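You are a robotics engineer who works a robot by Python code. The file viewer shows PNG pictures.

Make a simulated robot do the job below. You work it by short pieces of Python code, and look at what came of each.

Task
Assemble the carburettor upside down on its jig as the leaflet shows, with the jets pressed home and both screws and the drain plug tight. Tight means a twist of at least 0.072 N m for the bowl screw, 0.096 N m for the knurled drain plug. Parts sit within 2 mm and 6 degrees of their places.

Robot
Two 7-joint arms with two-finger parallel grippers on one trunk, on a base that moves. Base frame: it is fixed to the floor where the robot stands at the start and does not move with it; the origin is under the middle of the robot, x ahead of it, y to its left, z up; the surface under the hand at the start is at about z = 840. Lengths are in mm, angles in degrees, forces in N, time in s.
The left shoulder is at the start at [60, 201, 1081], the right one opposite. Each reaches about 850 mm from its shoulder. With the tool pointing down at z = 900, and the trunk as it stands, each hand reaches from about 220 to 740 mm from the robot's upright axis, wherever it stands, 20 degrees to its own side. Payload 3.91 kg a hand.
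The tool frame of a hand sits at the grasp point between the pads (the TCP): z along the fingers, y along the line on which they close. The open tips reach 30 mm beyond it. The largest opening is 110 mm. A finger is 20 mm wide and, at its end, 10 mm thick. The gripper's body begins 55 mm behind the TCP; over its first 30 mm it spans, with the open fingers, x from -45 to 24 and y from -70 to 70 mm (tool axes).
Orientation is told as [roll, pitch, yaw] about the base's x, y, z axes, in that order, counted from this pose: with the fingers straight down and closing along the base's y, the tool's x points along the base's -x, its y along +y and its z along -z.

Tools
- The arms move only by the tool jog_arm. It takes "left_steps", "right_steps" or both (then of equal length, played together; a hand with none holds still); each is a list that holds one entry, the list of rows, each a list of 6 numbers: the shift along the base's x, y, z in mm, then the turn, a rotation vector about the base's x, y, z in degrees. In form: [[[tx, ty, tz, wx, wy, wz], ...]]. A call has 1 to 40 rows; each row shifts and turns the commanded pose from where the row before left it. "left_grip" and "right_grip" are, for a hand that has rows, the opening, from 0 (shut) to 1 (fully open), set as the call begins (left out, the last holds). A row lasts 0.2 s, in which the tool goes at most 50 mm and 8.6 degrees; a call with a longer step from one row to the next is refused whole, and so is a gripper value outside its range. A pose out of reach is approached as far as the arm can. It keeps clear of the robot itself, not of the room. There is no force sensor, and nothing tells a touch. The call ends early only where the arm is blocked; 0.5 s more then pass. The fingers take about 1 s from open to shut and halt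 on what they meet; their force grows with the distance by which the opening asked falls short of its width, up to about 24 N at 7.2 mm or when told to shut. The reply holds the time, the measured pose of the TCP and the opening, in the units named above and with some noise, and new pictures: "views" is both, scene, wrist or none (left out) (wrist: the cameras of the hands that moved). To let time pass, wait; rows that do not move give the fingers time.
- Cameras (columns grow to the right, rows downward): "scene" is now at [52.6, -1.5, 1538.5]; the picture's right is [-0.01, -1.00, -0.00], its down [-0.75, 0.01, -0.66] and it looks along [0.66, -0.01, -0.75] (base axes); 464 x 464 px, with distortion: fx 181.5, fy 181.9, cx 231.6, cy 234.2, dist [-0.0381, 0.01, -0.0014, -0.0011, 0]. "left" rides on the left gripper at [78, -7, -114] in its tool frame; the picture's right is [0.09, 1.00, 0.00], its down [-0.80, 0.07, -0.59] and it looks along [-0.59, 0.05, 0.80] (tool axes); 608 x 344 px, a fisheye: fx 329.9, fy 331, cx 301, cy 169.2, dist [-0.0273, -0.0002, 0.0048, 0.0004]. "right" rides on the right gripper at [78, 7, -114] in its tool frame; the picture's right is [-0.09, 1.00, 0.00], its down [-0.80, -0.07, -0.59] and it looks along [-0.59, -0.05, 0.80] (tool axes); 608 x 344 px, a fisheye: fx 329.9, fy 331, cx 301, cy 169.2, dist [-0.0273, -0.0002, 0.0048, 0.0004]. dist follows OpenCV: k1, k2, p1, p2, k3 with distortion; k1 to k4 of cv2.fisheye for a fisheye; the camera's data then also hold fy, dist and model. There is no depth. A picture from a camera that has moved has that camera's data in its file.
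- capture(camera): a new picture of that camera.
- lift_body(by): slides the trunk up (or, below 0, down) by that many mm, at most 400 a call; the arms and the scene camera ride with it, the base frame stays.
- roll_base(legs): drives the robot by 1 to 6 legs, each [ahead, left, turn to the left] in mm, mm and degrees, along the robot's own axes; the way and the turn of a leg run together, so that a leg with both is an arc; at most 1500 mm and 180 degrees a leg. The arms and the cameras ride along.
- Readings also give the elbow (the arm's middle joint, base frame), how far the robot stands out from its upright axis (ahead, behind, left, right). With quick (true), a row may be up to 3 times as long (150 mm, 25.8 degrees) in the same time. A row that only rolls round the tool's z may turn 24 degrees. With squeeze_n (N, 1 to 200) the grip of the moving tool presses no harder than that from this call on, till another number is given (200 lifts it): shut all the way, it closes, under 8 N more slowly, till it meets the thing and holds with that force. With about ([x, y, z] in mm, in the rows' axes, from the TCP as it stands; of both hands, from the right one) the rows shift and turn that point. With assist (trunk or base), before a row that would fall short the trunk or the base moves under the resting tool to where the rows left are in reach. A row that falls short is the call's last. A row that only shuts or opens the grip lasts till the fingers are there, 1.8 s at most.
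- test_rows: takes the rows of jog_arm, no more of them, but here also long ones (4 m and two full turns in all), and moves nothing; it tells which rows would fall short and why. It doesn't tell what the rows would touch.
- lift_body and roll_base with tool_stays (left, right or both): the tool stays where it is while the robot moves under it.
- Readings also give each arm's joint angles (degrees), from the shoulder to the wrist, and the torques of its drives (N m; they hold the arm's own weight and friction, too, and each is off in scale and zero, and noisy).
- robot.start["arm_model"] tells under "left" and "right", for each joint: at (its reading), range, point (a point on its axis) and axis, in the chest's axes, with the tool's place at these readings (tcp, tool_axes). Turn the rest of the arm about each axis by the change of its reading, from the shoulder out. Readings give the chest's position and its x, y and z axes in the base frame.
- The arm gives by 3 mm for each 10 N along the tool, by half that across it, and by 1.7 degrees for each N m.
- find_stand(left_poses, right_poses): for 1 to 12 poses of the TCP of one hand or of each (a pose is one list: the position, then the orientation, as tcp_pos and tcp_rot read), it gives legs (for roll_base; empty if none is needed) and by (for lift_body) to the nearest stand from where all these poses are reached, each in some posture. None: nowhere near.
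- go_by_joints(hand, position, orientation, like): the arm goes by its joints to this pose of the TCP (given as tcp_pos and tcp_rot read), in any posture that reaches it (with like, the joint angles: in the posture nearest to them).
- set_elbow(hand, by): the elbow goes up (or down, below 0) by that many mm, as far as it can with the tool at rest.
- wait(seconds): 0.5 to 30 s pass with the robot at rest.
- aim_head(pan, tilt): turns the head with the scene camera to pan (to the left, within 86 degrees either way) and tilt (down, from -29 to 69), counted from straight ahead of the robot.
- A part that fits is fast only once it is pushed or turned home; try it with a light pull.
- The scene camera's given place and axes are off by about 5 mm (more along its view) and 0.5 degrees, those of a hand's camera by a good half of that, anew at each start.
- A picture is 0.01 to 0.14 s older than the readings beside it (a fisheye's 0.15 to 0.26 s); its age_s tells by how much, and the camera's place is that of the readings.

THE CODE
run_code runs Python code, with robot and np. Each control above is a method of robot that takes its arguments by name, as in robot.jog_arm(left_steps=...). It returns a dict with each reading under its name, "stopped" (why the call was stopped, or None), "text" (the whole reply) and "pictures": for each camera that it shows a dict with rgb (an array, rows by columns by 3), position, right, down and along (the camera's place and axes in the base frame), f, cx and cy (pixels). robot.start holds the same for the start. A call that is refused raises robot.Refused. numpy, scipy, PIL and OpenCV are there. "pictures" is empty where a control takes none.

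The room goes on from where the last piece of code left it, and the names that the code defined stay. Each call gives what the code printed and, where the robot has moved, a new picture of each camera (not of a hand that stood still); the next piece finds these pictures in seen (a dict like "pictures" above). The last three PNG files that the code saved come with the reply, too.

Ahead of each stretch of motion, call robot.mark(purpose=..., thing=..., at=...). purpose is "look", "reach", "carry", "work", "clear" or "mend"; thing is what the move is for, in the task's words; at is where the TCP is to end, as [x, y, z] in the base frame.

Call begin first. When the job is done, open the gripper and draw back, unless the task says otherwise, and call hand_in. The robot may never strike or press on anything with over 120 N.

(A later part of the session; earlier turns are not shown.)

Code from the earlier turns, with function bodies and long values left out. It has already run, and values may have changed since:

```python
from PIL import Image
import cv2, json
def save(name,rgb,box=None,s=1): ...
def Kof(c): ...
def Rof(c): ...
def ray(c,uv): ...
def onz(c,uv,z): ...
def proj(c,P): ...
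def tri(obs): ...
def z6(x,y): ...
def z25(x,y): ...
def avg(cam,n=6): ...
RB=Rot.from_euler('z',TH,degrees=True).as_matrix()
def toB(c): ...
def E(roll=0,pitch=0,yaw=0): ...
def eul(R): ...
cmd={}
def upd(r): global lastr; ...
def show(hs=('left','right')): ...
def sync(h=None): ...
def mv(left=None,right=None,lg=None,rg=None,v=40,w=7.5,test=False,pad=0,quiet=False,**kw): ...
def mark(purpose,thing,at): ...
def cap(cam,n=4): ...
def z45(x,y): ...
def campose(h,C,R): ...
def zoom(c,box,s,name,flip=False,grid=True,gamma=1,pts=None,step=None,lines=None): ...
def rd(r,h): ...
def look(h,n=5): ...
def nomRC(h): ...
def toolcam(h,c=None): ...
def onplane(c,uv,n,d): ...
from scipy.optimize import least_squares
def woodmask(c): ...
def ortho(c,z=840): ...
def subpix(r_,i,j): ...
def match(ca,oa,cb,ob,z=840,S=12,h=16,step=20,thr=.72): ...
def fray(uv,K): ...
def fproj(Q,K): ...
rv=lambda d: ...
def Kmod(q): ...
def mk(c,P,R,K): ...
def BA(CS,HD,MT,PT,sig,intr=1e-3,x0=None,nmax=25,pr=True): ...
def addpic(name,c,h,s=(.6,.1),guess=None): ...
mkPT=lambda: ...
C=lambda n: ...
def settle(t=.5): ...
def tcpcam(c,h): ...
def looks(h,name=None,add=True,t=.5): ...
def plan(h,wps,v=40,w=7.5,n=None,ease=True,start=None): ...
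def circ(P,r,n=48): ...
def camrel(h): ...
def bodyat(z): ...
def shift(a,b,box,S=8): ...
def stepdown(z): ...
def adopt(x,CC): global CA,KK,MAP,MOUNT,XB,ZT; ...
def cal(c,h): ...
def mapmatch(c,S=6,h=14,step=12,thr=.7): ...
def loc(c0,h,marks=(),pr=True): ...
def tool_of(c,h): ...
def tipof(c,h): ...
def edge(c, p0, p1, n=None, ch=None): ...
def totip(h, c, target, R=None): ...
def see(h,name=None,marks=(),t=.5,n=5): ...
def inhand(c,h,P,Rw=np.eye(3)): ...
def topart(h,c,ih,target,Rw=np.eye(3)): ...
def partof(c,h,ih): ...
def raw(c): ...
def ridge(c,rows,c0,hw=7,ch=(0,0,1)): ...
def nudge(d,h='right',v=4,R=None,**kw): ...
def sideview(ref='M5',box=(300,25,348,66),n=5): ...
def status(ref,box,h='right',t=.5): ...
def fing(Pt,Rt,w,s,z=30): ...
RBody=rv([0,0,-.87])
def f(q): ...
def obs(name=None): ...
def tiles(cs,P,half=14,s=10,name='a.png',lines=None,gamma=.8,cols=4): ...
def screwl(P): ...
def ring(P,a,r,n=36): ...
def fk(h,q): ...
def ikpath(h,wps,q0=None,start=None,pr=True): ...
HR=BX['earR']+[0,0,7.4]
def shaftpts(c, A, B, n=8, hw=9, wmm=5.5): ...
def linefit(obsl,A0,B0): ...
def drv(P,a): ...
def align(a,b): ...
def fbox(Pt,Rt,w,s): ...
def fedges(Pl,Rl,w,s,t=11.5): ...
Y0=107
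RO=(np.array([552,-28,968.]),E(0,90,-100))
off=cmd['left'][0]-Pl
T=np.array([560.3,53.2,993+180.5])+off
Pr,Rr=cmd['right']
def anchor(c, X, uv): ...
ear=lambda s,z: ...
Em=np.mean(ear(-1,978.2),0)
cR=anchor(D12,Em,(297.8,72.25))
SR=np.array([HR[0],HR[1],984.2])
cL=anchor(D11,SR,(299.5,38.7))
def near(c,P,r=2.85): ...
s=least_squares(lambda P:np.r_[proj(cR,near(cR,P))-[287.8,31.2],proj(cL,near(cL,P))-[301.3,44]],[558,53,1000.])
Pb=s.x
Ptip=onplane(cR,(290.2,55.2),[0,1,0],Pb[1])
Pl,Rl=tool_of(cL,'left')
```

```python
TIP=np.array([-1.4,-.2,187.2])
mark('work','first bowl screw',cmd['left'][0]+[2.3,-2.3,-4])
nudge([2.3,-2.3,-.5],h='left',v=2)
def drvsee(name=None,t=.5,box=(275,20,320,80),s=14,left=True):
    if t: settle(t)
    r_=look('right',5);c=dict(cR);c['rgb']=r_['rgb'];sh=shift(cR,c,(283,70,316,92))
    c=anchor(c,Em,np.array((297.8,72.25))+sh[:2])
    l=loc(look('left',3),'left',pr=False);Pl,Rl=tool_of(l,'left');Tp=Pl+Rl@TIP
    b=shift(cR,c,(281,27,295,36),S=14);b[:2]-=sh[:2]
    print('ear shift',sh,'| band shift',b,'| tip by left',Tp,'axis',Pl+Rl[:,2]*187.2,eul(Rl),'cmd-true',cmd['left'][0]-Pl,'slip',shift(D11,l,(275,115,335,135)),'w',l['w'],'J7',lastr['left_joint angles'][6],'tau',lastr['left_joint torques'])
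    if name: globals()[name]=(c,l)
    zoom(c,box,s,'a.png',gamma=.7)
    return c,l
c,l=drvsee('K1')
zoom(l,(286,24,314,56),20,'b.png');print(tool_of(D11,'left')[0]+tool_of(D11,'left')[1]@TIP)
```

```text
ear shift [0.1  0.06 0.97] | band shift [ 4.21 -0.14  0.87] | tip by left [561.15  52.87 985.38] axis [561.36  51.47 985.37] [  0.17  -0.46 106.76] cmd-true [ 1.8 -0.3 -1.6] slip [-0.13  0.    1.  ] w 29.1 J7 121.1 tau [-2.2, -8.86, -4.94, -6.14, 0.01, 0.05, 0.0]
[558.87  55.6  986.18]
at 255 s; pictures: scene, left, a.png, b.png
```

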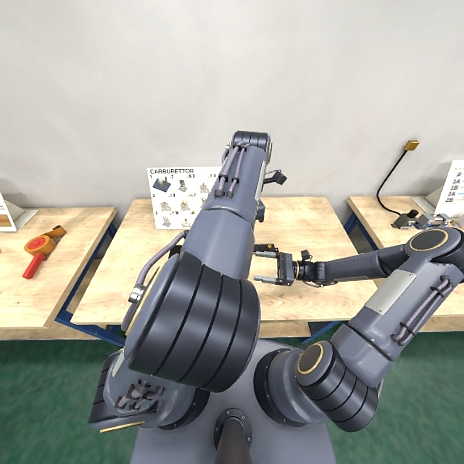

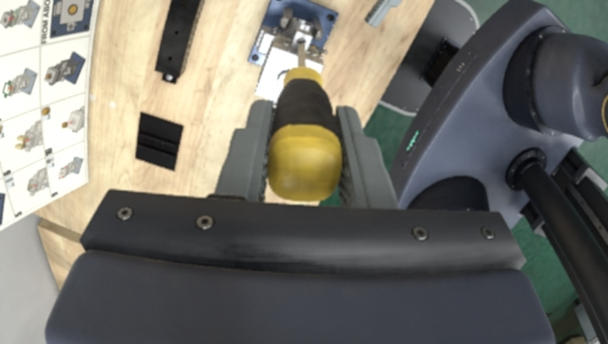

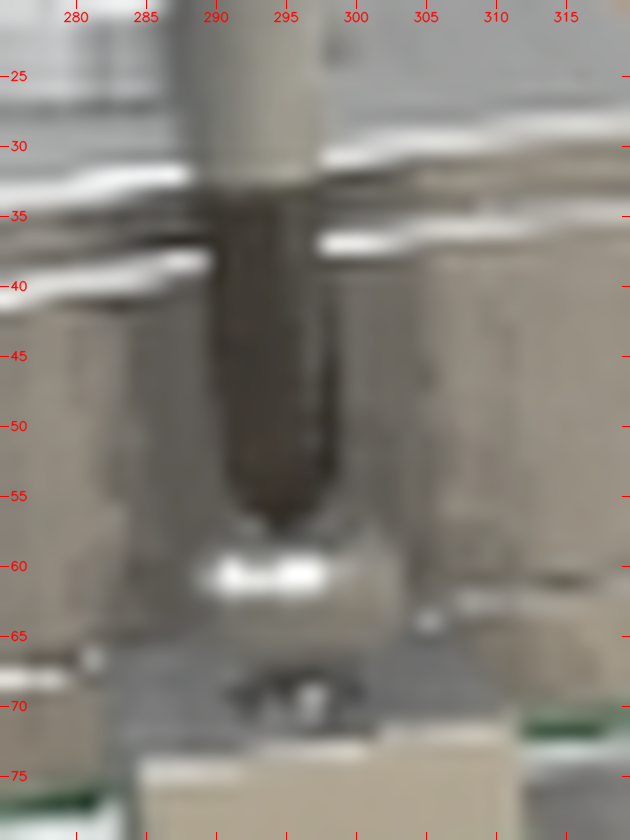

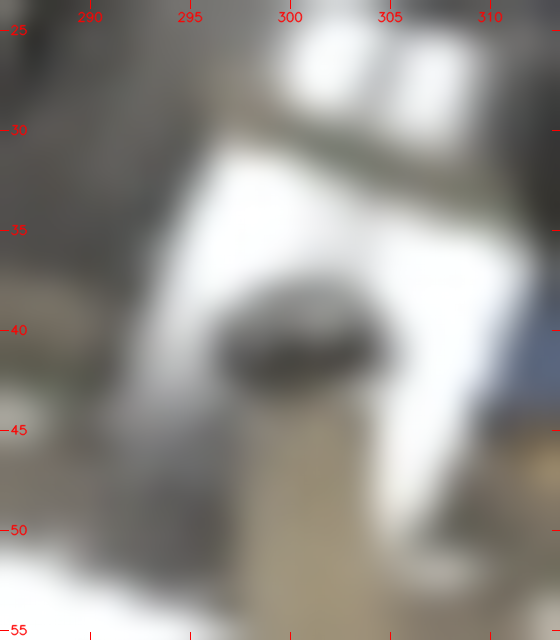

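```python
nudge([0,.5,-4],h='left',v=1.5)
c,l=drvsee('K2')
```

```text
ear shift [0.09 0.04 0.98] | band shift [4.63 6.4  0.83] | tip by left [561.15  53.05 982.86] axis [561.36  51.65 982.85] [  0.21  -0.38 106.77] cmd-true [ 1.77 -0.27 -3.08] slip [-0.16  0.01  1.  ] w 29.1 J7 120.9 tau [-2.05, -8.27, -4.76, -5.77, -0.14, 0.04, 0.0]
at 256 s; pictures: scene, a.png
```

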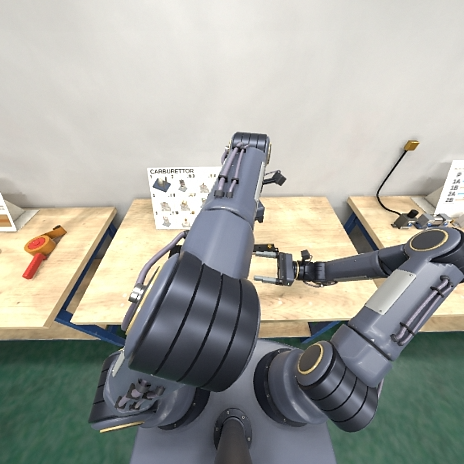

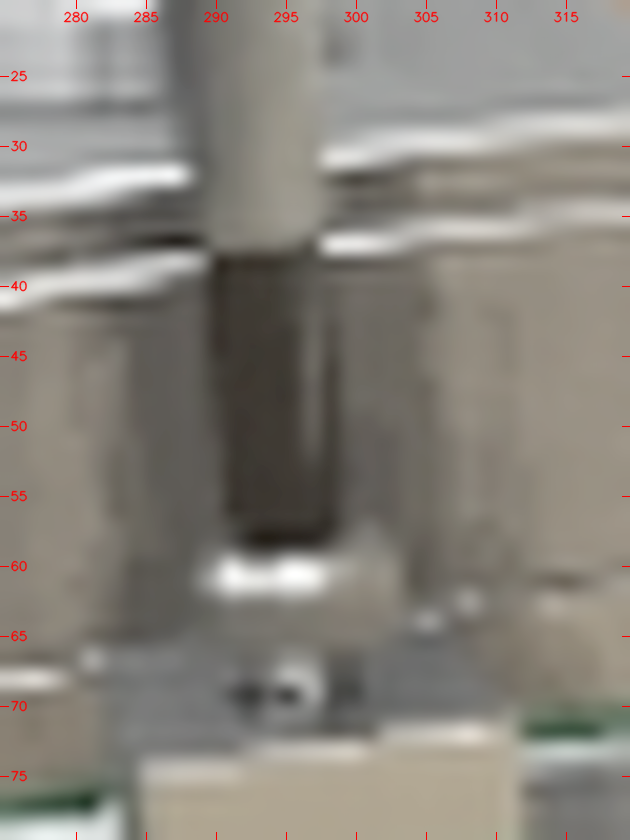

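```python
def roll(h,deg,step=20,dz=0,**kw):
    # pure roll about the tool's own z (positive = clockwise seen from above), optional slow feed
    P,R=cmd[h];n=int(np.ceil(abs(deg)/step));z=R[:,2]
    rows=[np.r_[0,0,dz/n,RB@z*deg/n].tolist() for i in range(n)]
    r=robot.jog_arm(**{h+'_steps':[rows]},**kw);upd(r);cmd[h]=(P+[0,0,dz],rv(z*deg)@R)
    if r['stopped'] or 'short' in r['text']: print(r['text'])
    return r
def tau7(h='left',n=25):
    t=[]
    for i in range(n):
        r=robot.capture(camera='scene');t.append(r.get(h+'_joint torques',[np.nan]*7)[6])
    return np.mean(t),np.std(t)
r=robot.capture(camera='scene');print([k for k in r.keys()])
nudge([-.2,1.4,0],h='left',v=2,squeeze_n=14)
roll('left',90,step=8)
c,l=drvsee('K3')
zoom(l,(286,24,314,56),20,'b.png')
```

```text
['stopped', 'text', 'taken', 'pictures']
ear shift [ 1.99 -0.9   0.93] | band shift [4.31 7.32 0.78] | tip by left [563.32  53.81 981.86] axis [561.93  53.59 981.86] [ 0.45 -0.35 17.13] cmd-true [ 2.67 -0.05 -2.08] slip [-0.95  0.21  0.99] w 29.3 J7 43.6 tau [-2.4, -8.06, -2.91, -7.13, -0.24, -0.34, 0.01]
at 260 s; pictures: scene, left, a.png, b.png
```

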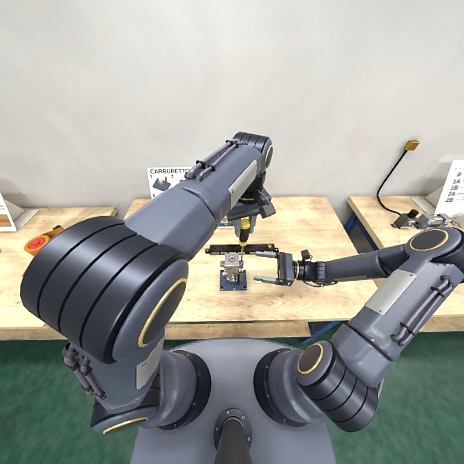

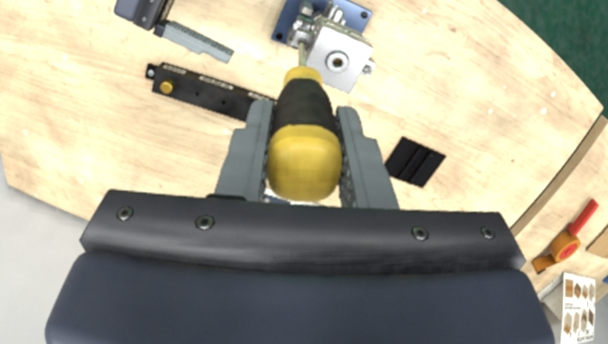

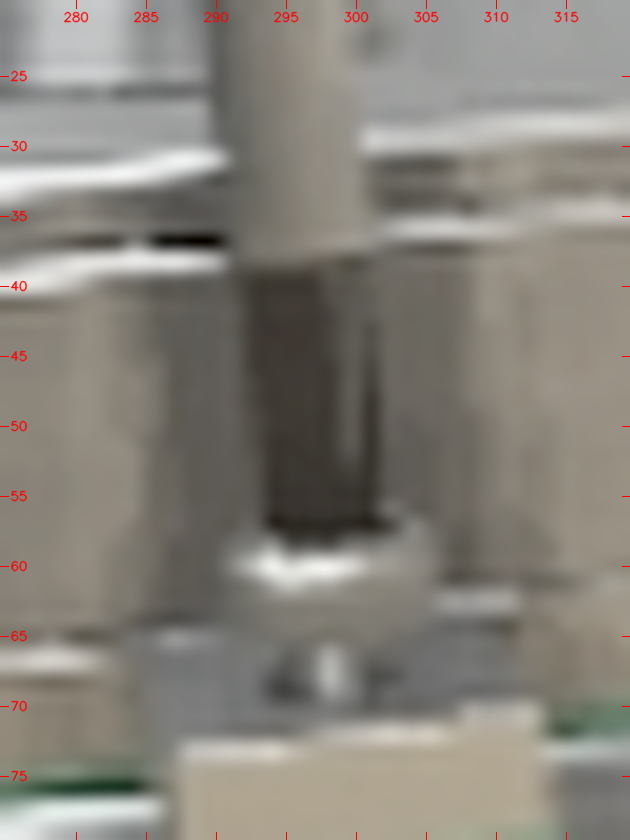

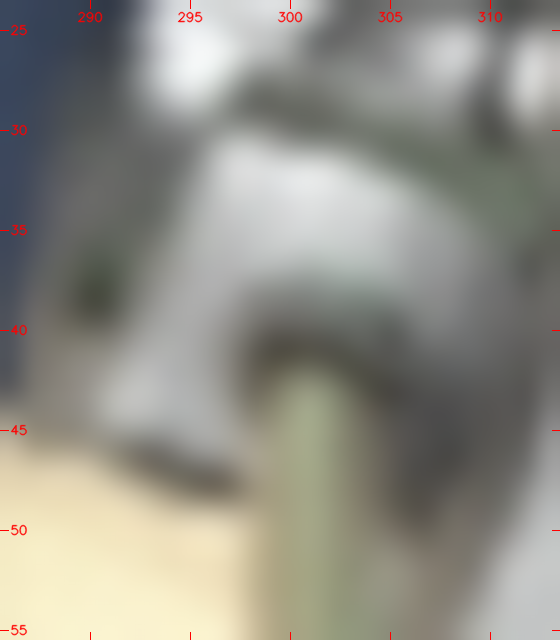

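```python
def wh(c,ref=None):
    ref=ref or cR
    for n,b in [('tape',(335,5,360,35)),('mat',(338,70,405,100)),('post',(268,140,290,200)),('port',(286,132,326,168)),('ear',(283,70,316,92)),('bowl R edge',(318,20,336,75)),('bowl L',(246,20,275,85))]:
        print(n,shift(ref,c,b))
wh(K3[0])
Image.fromarray(np.hstack([zoom(K2[0],(235,0,365,215),4,None),zoom(K3[0],(235,0,365,215),4,None)])).save('a.png')
```

```text
tape [-0.01  0.03  1.  ]
mat [0.   0.03 1.  ]
post [ 0.09 -0.65  0.98]
port [ 0.49 -0.7   0.97]
ear [ 1.99 -0.9   0.93]
bowl R edge [ 2.67 -0.17  0.98]
bowl L [ 2.65 -1.53  0.94]
at 260 s; pictures: a.png
```

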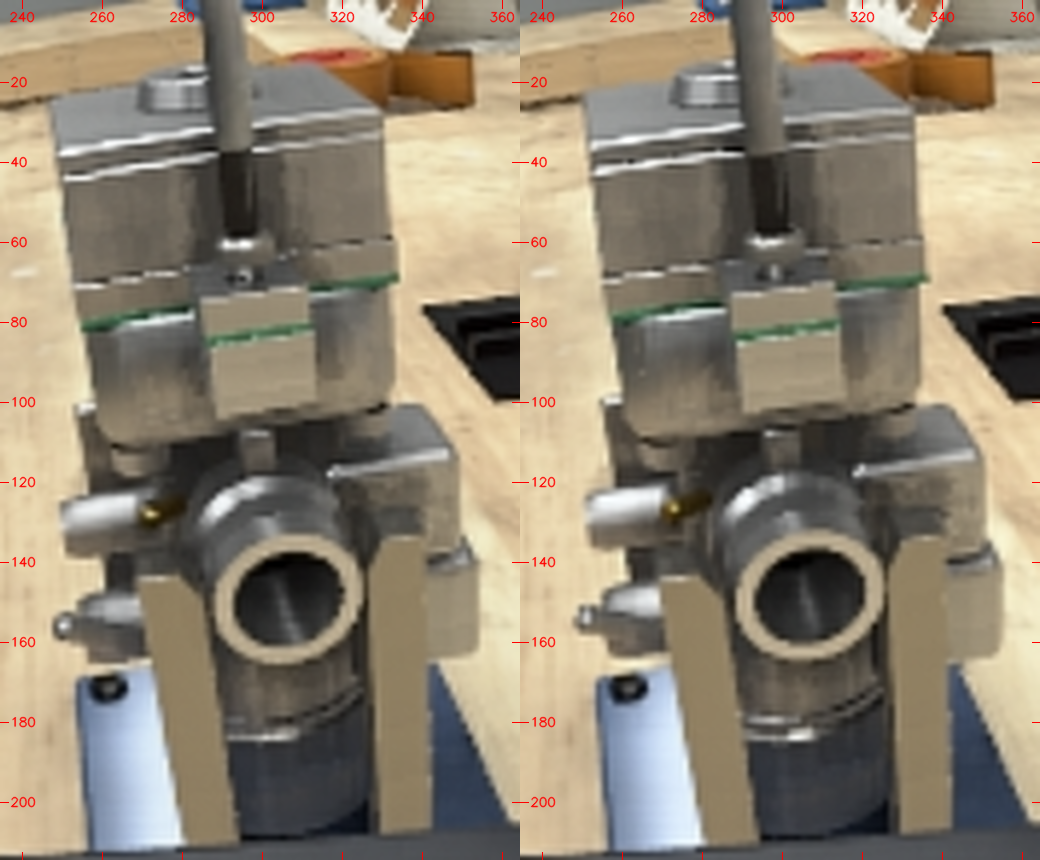

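```python
nudge([-1.3,-.2,-.6],h='left',v=2)
roll('left',180,step=15,dz=-.35)
c,l=drvsee('K4');wh(c)
zoom(l,(286,24,314,56),20,'b.png');print(lastr['left_joint angles'])
```

```text
ear shift [-1.29  1.42  0.92] | band shift [4.31 6.63 0.8 ] | tip by left [560.19  51.84 981.22] axis [561.59  52.07 981.22] [   0.07   -0.16 -162.73] cmd-true [ 0.62 -0.85 -2.4 ] slip [-0.28  0.29  0.99] w 29.3 J7 -119.5 tau [-2.43, -8.1, 1.94, -6.9, 0.61, 0.16, -0.04]
tape [0.   0.04 1.  ]
mat [-0.01  0.02  1.  ]
post [-0.24 -0.07  0.98]
port [-0.99  1.18  0.98]
ear [-1.29  1.42  0.92]
bowl R edge [-0.07  0.77  0.98]
bowl L [-0.81  0.87  0.95]
[-50.0, 31.4, -10.3, 76.7, -9.6, 85.3, -119.5]
at 264 s; pictures: scene, left, a.png, b.png
```

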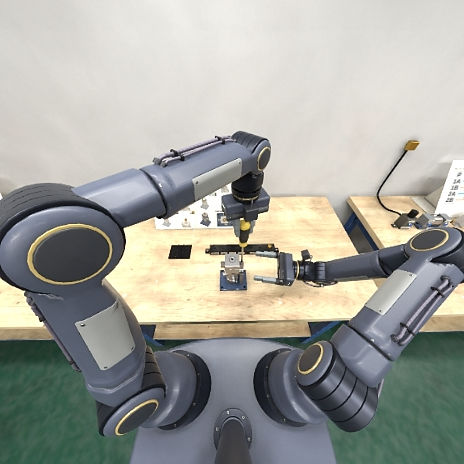

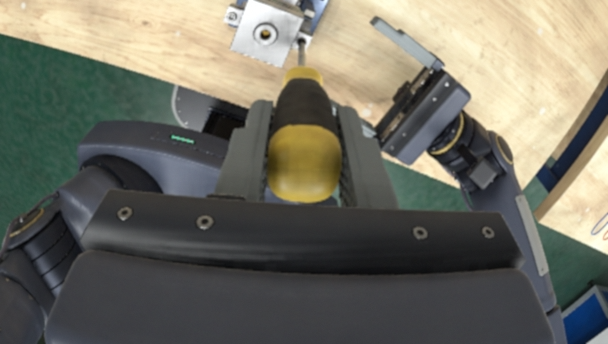

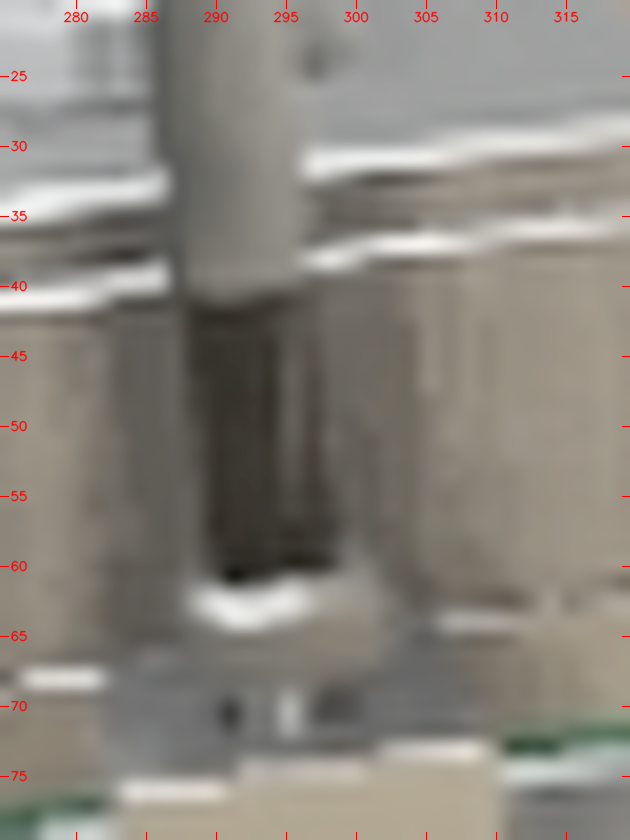

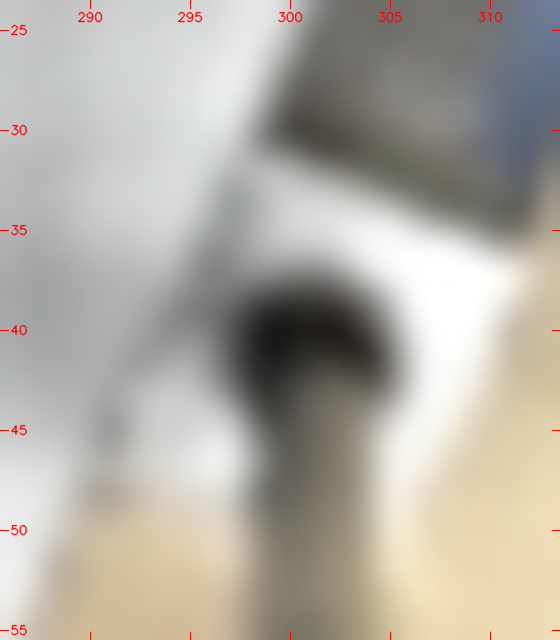

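```python
def reg(c,box=(283,70,316,92)):
    sh=shift(cR,c,box)[:2];M=np.float32([[1,0,-sh[0]],[0,1,-sh[1]]])
    d=dict(c);d['rgb']=cv2.warpAffine(c['rgb'],M,(608,344),flags=cv2.INTER_LANCZOS4);return d
def strip(cs,name='a.png',box=(280,48,312,88),s=11):
    ims=[zoom(reg(c),box,s,None,gamma=.75) for c in cs]
    for im in ims:
        for r_ in (60,65,70): im[int((r_-box[1]+.5)*s),::6]=(0,255,0)
    Image.fromarray(np.hstack(ims)).save(name)
strip([K1[0],K2[0],K3[0],K4[0]])
for k in (K1,K2,K3,K4):
    d=reg(k[0]);g=d['rgb'].astype(float).mean(2);p=g[55:67,291:298].mean(1);w_=np.clip(p-p.max()*.7,0,None)
    print((w_*np.arange(55,67)).sum()/w_.sum(),edge(d,(299,63),(299,68.5),ch=(1,0,-1)),edge(d,(292,63.5),(292,69),ch=(1,0,-1)),shift(reg(K2[0]),d,(288,58,304,67)))
```

```text
60.595022432912884 [299.    66.34] [292.    66.75] [-0.01 -0.24  0.95]
60.64373576309794 [299.    65.92] [292.   66.9] [-0.02 -0.05  1.  ]
61.05012583892618 [299.    66.57] [292.    66.52] [0.52 0.42 0.9 ]
61.476683724001326 [299.    67.01] [292.    67.08] [0.13 0.7  0.95]
at 264 s; pictures: a.png
```

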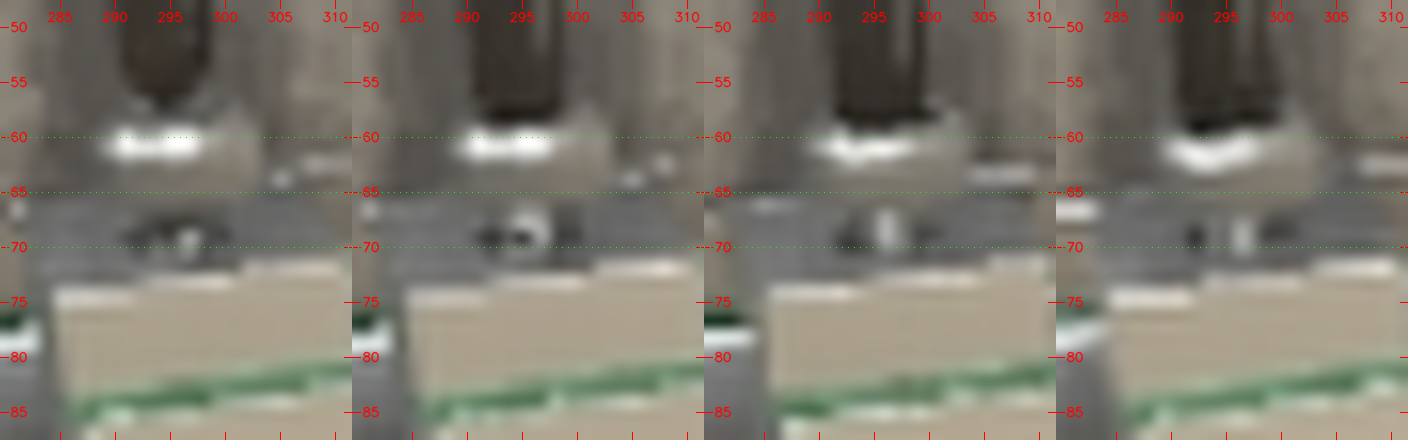

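```python
P,R=cmd['left'];z=RB@R[:,2]
rows=[np.r_[0,0,0,z*15].tolist()]*3+[[0,0,5,0,0,0]]+[np.r_[0,0,0,-z*22.5].tolist()]*16
print(robot.test_rows(left_steps=[rows])['text'])
```

```text
every row is in reach
at 264 s; pictures: scene
```

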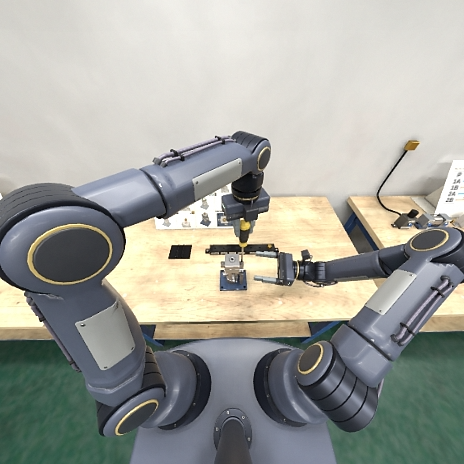

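```python
def strokes(h,segs,**kw):
    # segs: list of (deg, shift, nrows); roll about the tool's own z, positive = clockwise from above
    P,R=cmd[h];z=R[:,2];rows=[];tot=0;D=np.zeros(3)
    for deg,d,n in segs:
        d=np.array(d,float);rows+=[np.r_[RB@d/n,RB@z*deg/n].tolist()]*n;tot+=deg;D+=d
    r=robot.jog_arm(**{h+'_steps':[rows]},**kw);upd(r);cmd[h]=(P+D,rv(z*tot)@R)
    if r['stopped'] or 'short' in r['text']: print(r['text'])
    return r
TT=[]
def tq(h='left',n=0):
    t=[lastr[h+'_joint torques'][6]]
    for i in range(n): settle(.5);t.append(lastr[h+'_joint torques'][6])
    return t
strokes('left',[(45,[0,.6,-.1],3)]);print('end',lastr['left_joint angles'],tq())
strokes('left',[(0,[0,0,5.5],2),(-360,[0,0,0],16)]);print(lastr['left_joint angles'],tq())
c,l=drvsee('K5');wh(c)
zoom(l,(286,24,314,56),20,'b.png')
```

```text
end [-44.7, 31.5, -2.0, 76.2, -13.4, 86.4, -161.6] [0.01]
[-82.7, 56.7, -83.3, 75.4, 36.5, 95.5, 159.9] [0.0]
ear shift [-0.66  0.17  0.92] | band shift [ 1.35 -0.26  0.93] | tip by left [558.44  53.5  988.08] axis [559.57  52.66 988.07] [  0.06  -0.4  151.7 ] cmd-true [ 1.81 -0.03 -3.85] slip [0.01 0.31 1.  ] w 29.3 J7 159.8 tau [-2.15, -9.3, -5.78, -5.53, -0.02, 0.0, -0.04]
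tape [-0.    0.06  1.  ]
mat [ 0. -0.  1.]
post [-0.22 -0.16  0.98]
port [-0.85  0.31  0.98]
ear [-0.66  0.17  0.92]
bowl R edge [0.28 0.25 0.98]
bowl L [ 0.07 -0.04  0.97]
at 269 s; pictures: scene, left, a.png, b.png
```

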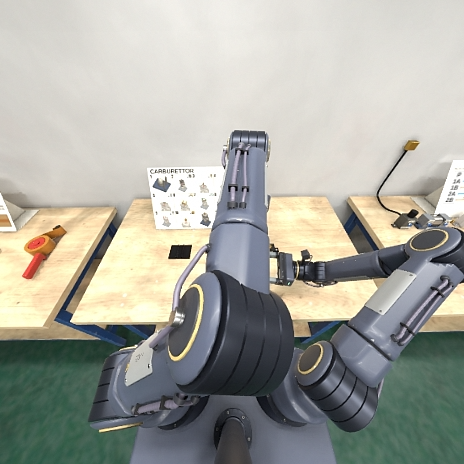

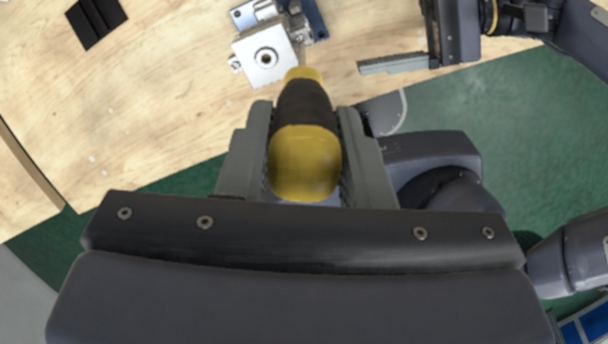

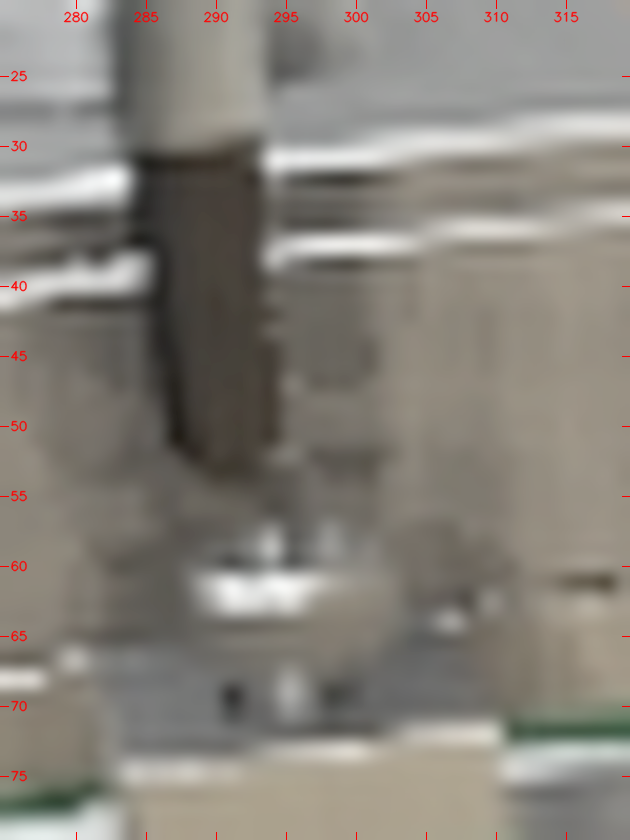

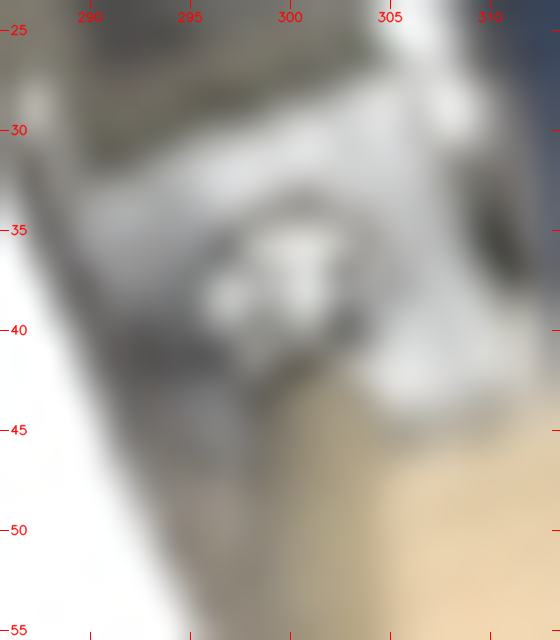

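```python
strokes('left',[(0,[2.1,.3,-2],1),(0,[0,0,-5.8],3)])
c,l=drvsee('K6');wh(c)
strip([K2[0],K4[0],K5[0],K6[0]],'a.png',box=(280,28,312,88))
```

```text
ear shift [-0.4   0.17  0.93] | band shift [3.8  7.06 0.8 ] | tip by left [560.49  53.31 981.81] axis [561.63  52.48 981.8 ] [  0.13  -0.47 152.06] cmd-true [ 1.56  0.34 -5.38] slip [-0.01  0.3   1.  ] w 29.3 J7 159.8 tau [-1.69, -7.89, -4.75, -4.35, -0.06, -0.04, -0.01]
tape [0.01 0.05 1.  ]
mat [ 0.03 -0.03  1.  ]
post [-0.16 -0.3   0.98]
port [-0.73  0.27  0.98]
ear [-0.4   0.17  0.93]
bowl R edge [0.41 0.23 0.98]
bowl L [ 0.18 -0.09  0.97]
at 271 s; pictures: scene, left, a.png
```

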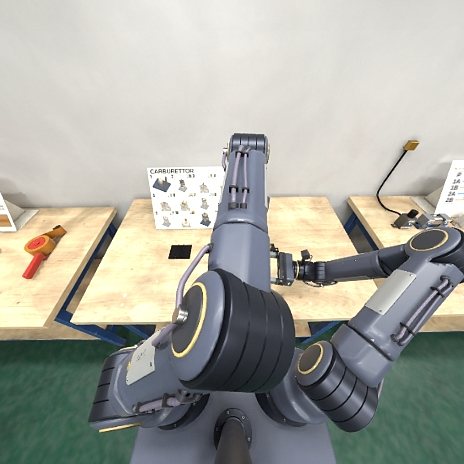

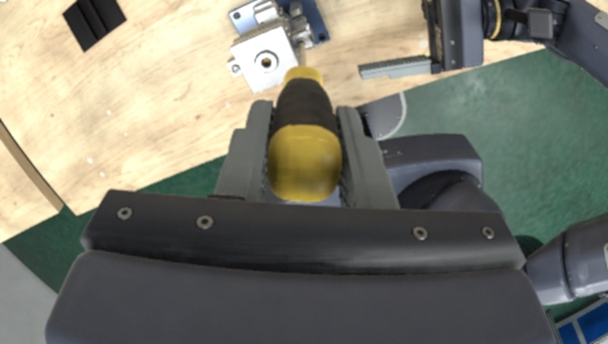

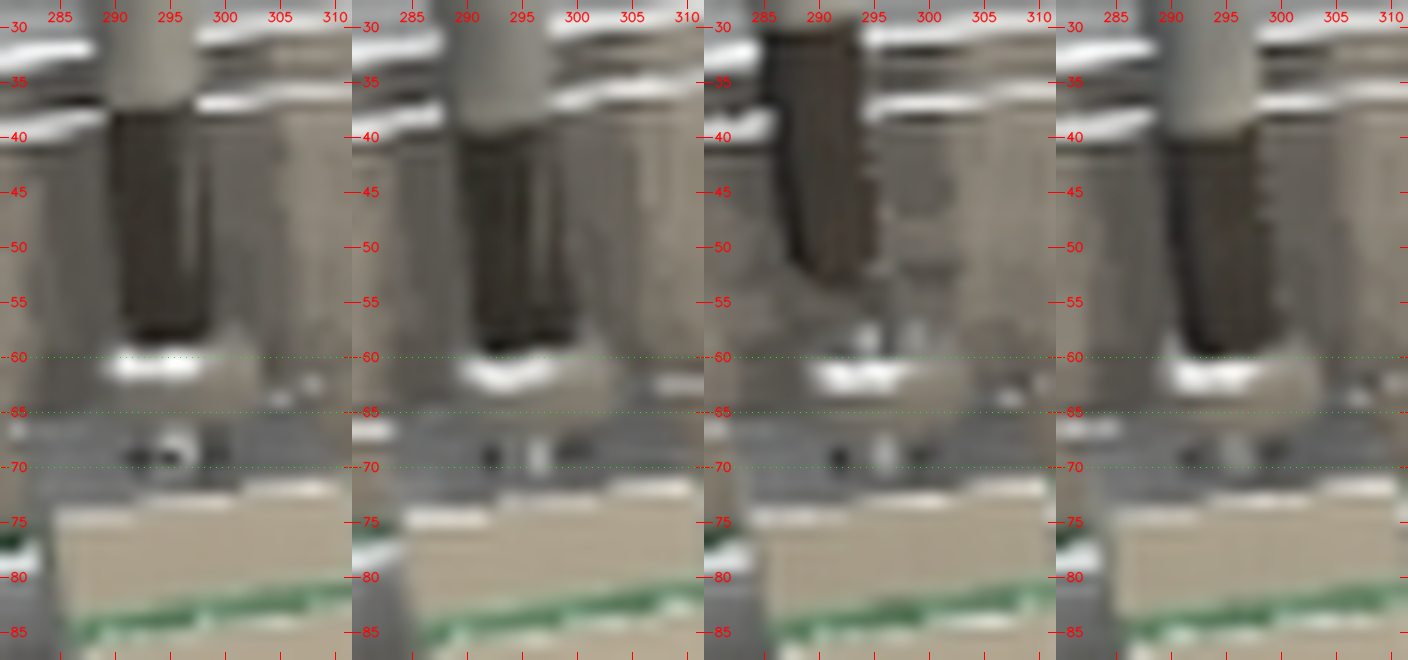

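```python
TOFF=np.array([-1.25,-.2,0])
def turnrows(P,R,deg,d,step=22.5):
    n=int(np.ceil(abs(deg)/step-1e-6));z=R[:,2];rows=[];d=np.array(d,float)
    for i in range(n):
        R2=rv(z*deg/n)@R;dp=R@TOFF-R2@TOFF+d/n
        rows.append(np.r_[RB@dp,RB@z*deg/n].tolist());P=P+dp;R=R2
    return rows,P,R
def go(rows,P,R,h='left',**kw):
    try: r=robot.jog_arm(**{h+'_steps':[rows]},**kw)
    except robot.Refused as e:
        print('refused:',e);r=robot.jog_arm(**{h+'_steps':[rows]},quick=True,**kw)
    upd(r);cmd[h]=(P,R)
    if r['stopped'] or 'short' in r['text']: print(r['text'])
def turn(deg,d=(0,0,0),step=22.5,**kw): go(*turnrows(*cmd['left'],deg,d,step),**kw)
def headrow(c):
    d=reg(c);g=d['rgb'].astype(float).mean(2);p=g[57:69,291:298].mean(1);w_=np.clip(p-p.max()*.7,0,None);return (w_*np.arange(57,69)).sum()/w_.sum()
ST=cmd['left']
turn(360,[-.8,.3,.4],step=20);t=tq()
c,l=drvsee('K7');wh(c);print(t,headrow(K6[0]),headrow(c))
strip([K2[0],K6[0],K7[0]],'a.png',box=(280,28,312,88))
```

```text
ear shift [-0.72  0.29  0.92] | band shift [ 3.63 -0.54  0.71] | tip by left [559.95  53.38 981.13] axis [561.09  52.54 981.12] [  0.07  -0.32 152.07] cmd-true [ 1.83  0.52 -4.31] slip [0.12 0.46 0.99] w 29.3 J7 -160.9 tau [-2.33, -7.66, 1.95, -6.13, 0.01, 0.14, -0.03]
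tape [-0.01  0.05  1.  ]
mat [-0.01  0.02  1.  ]
post [-0.21 -0.11  0.98]
port [-0.85  0.33  0.98]
ear [-0.72  0.29  0.92]
bowl R edge [0.2  0.29 0.98]
bowl L [ 0.14 -0.01  0.98]
[0.01] 61.478783867953915 62.8645876077144
at 276 s; pictures: scene, a.png
```

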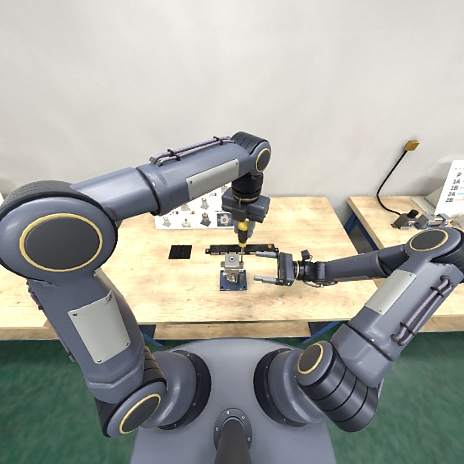

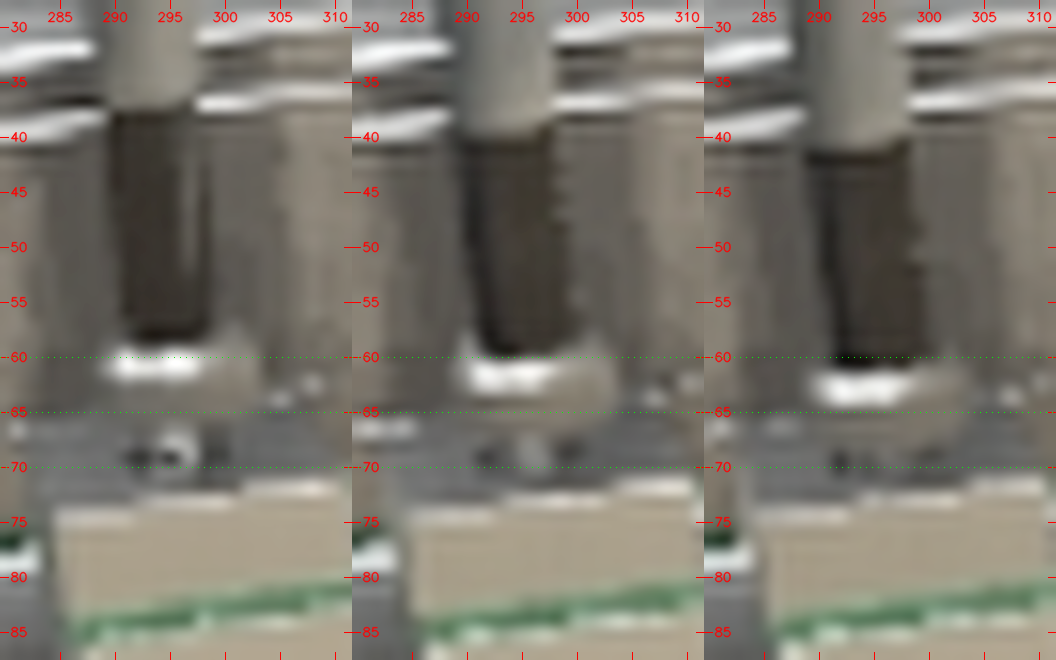

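```python
def rewind(target,deg=360,lift=6):
    P,R=cmd['left'];up=P+[0,0,lift]
    rows=[np.r_[0,0,lift/2,0,0,0].tolist()]*2
    z=R[:,2];n=int(np.ceil(deg/24));R2=rv(-z*deg)@R
    top=np.array([target[0],target[1],target[2]+lift])
    rows+=[np.r_[RB@(top-up)/n,-RB@z*deg/n].tolist()]*n+[[0]*6]
    rows+=[np.r_[0,0,-lift/3,0,0,0].tolist()]*3
    go(rows,np.array(target,float),R2)
rewind(ST[0]+[0,0,-.75])
c,l=drvsee('K8');print(headrow(c))
strip([K6[0],K7[0],K8[0]],'a.png',box=(280,28,312,88))
```

```text
ear shift [-0.56  0.09  0.92] | band shift [3.53 7.85 0.69] | tip by left [559.93  53.36 981.04] axis [561.08  52.53 981.03] [  0.08  -0.36 151.92] cmd-true [ 2.51  0.28 -5.36] slip [0.11 0.39 0.99] w 29.3 J7 160.0 tau [-1.31, -7.23, -4.36, -3.73, -0.32, -0.11, -0.02]
63.02403846153847
at 280 s; pictures: scene, a.png
```

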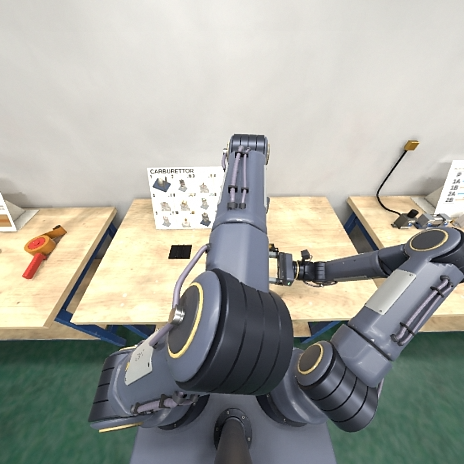

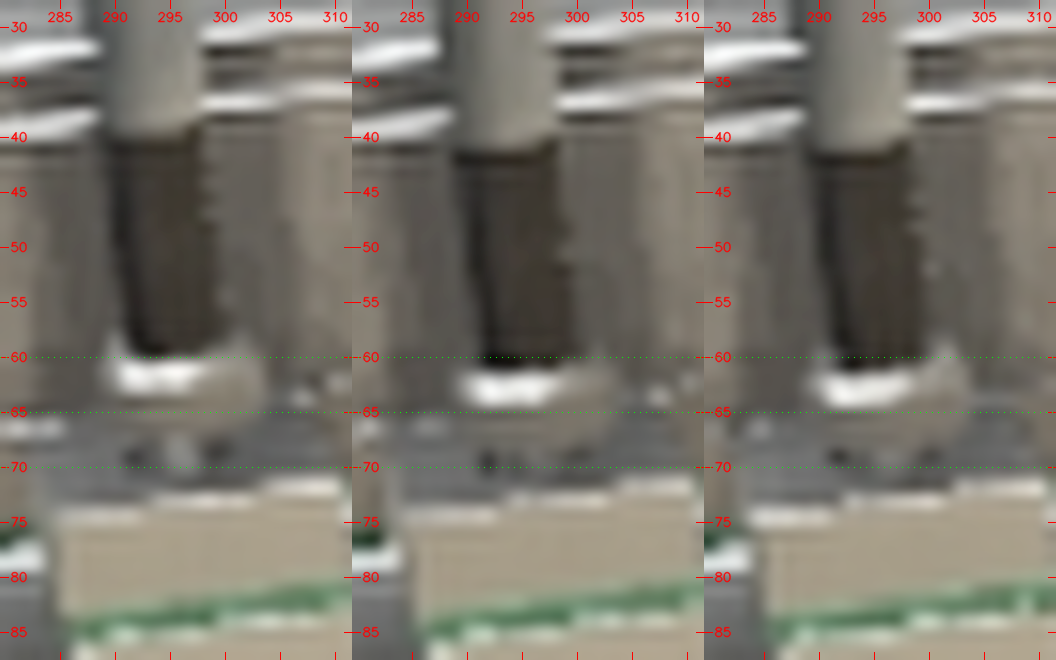

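```python
turn(360,[-.8,.3,.3],step=20);t=tq()
c,l=drvsee('K9');print(t,headrow(c))
strip([K6[0],K8[0],K9[0]],'a.png',box=(280,48,312,80),s=14)
```

```text
ear shift [-0.86  0.3   0.92] | band shift [ 3.74 -0.45  0.72] | tip by left [559.89  53.58 980.37] axis [561.03  52.74 980.37] [  0.06  -0.18 151.96] cmd-true [ 2.29  0.14 -4.41] slip [0.07 0.35 1.  ] w 29.3 J7 -161.0 tau [-2.31, -7.19, 1.47, -5.24, -0.23, 0.09, -0.01]
[-0.03] 64.20935314685315
at 285 s; pictures: scene, a.png
```

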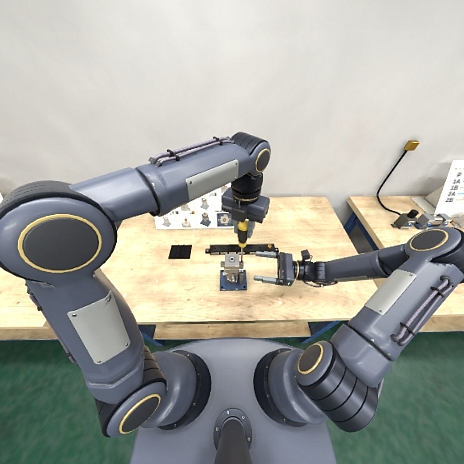

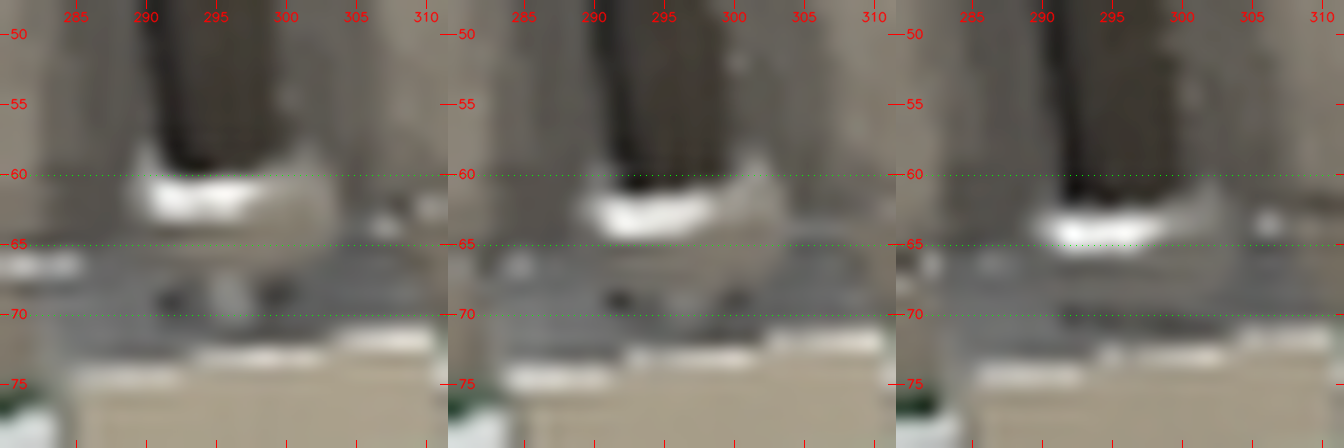

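```python
nudge([0,0,0],h='left',squeeze_n=10) if False else None
def rewind(target,deg=360,lift=6,**kw):
    P,R=cmd['left'];up=P+[0,0,lift]
    rows=[np.r_[0,0,lift/2,0,0,0].tolist()]*2
    z=R[:,2];n=int(np.ceil(deg/24));R2=rv(-z*deg)@R
    top=np.array([target[0],target[1],target[2]+lift])
    rows+=[np.r_[RB@(top-up)/n,-RB@z*deg/n].tolist()]*n+[[0]*6]
    rows+=[np.r_[0,0,-lift/3,0,0,0].tolist()]*3
    go(rows,np.array(target,float),R2,**kw)
rewind(ST[0]+[-.3,0,-1.5],squeeze_n=10)
c,l=drvsee('K10');print(headrow(c))
z10=(tool_of(l,'left')[0]+tool_of(l,'left')[1]@TIP)[2]
if z10<980.9:
    done=0
    for d in [120,40,30,30,30,30,30]:
        turn(d,np.array([-.8,.3,0.])*d/360,step=15);done+=d
        t=tq(n=1);print(done,t,lastr['left_joint angles'][6],lastr['left_gripper_width'])
        if np.mean(t)<-.06: break
    c,l=drvsee('K11',t=0);print(headrow(c));wh(c)
    strip([K9[0],K10[0],K11[0]],'a.png',box=(280,30,312,80),s=14)
```

```text
ear shift [-0.88  0.1   0.93] | band shift [ 3.66 -0.44  0.74] | tip by left [559.72  53.49 980.26] axis [560.86  52.65 980.26] [ -0.05  -0.05 151.84] cmd-true [ 3.52  0.06 -5.34] slip [0.05 0.34 1.  ] w 29.1 J7 159.9 tau [-0.85, -6.88, -3.2, -2.88, -0.45, 0.16, -0.04]
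64.31071255453223
120 [-0.02, -0.02] 57.0 29.1
160 [-0.04, -0.03] 22.1 29.1
190 [0.01, -0.02] -4.2 29.1
220 [-0.02, -0.01] -32.1 29.1
250 [-0.04, -0.02] -59.1 29.1
280 [-0.01, -0.03] -87.5 29.1
310 [-0.03, -0.02] -114.5 29.1
ear shift [-1.11  0.23  0.92] | band shift [ 3.89 -0.3   0.79] | tip by left [560.29  53.34 978.75] axis [561.67  53.68 978.75] [  -0.04    0.04 -158.06] cmd-true [ 2.4   0.29 -3.84] slip [-0.35  0.37  0.99] w 29.1 J7 -114.5 tau [-2.28, -7.0, 1.07, -5.1, -0.05, 0.23, -0.02]
65.23326867119302
tape [-0.01  0.06  1.  ]
mat [0.02 0.05 1.  ]
post [-0.21 -0.24  0.98]
port [-1.08  0.29  0.98]
ear [-1.11  0.23  0.92]
bowl R edge [0.19 0.38 0.97]
bowl L [ 0.05 -0.02  0.98]
at 301 s; pictures: scene, left, a.png
```

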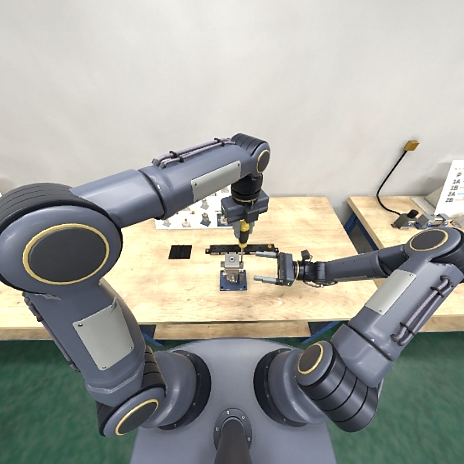

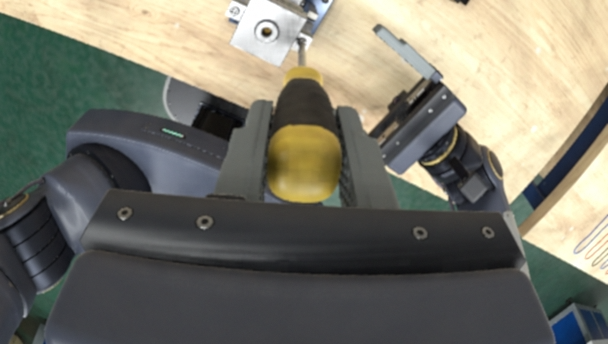

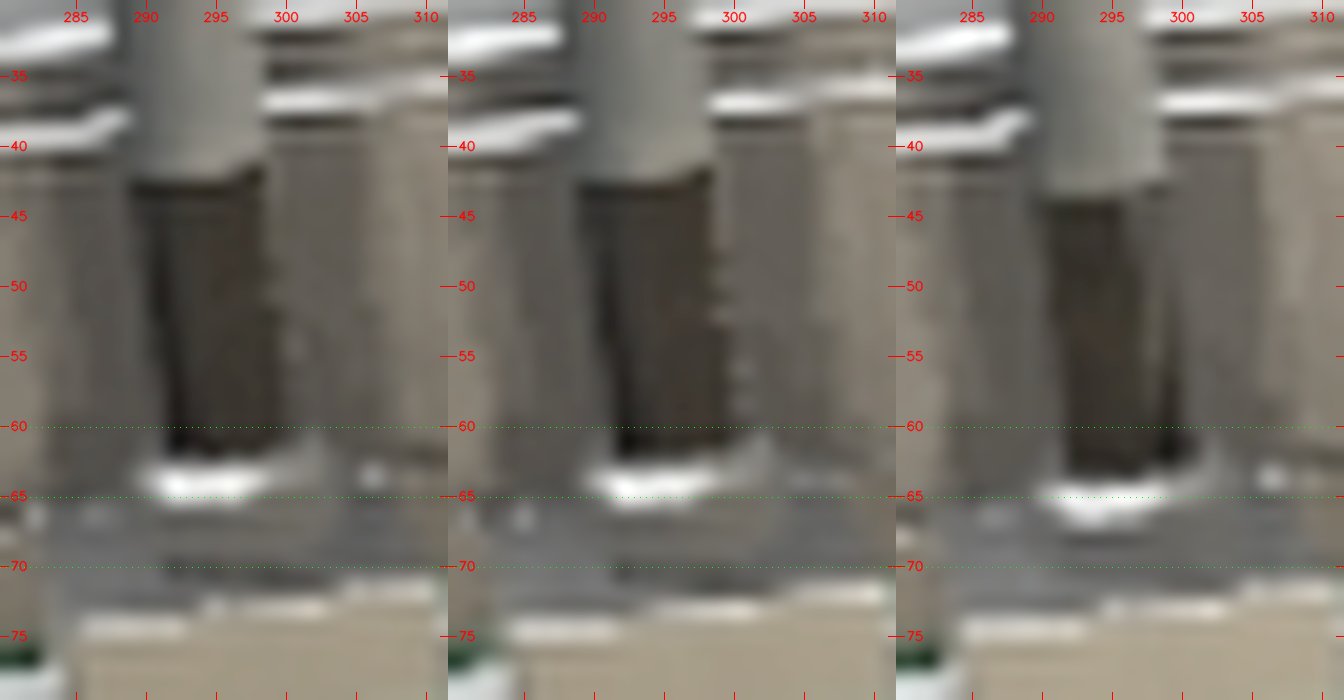

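```python
for d in [25,25]:
    turn(d,np.array([-.8,.3,0.])*d/360,step=13);done+=d
    t=tq(n=2);print(done,t,lastr['left_joint angles'][6],lastr['left_gripper_width'])
    if np.mean(t)<-.06: break
c,l=drvsee('K12',t=0);print(headrow(c));wh(c)
strip([K9[0],K11[0],K12[0]],'a.png',box=(280,30,312,80),s=14)
```

```text
335 [-0.03, -0.01, -0.02] -137.3 29.1
360 [-0.03, -0.02, -0.02] -160.7 29.1
ear shift [-1.2   0.63  0.91] | band shift [ 4.15 -0.62  0.78] | tip by left [559.46  54.25 979.12] axis [560.61  53.42 979.12] [ -0.27  -0.09 152.05] cmd-true [ 3.19  0.28 -4.2 ] slip [-0.19  0.95  1.  ] w 29.1 J7 -160.7 tau [-2.43, -7.18, 1.86, -5.1, 0.21, 0.13, -0.02]
65.2813061713601
tape [-0.01  0.06  1.  ]
mat [0.05 0.04 1.  ]
post [-0.2  -0.09  0.98]
port [-0.96  0.59  0.97]
ear [-1.2   0.63  0.91]
bowl R edge [0.26 0.42 0.97]
bowl L [0.15 0.12 0.97]
at 304 s; pictures: scene, left, a.png
```

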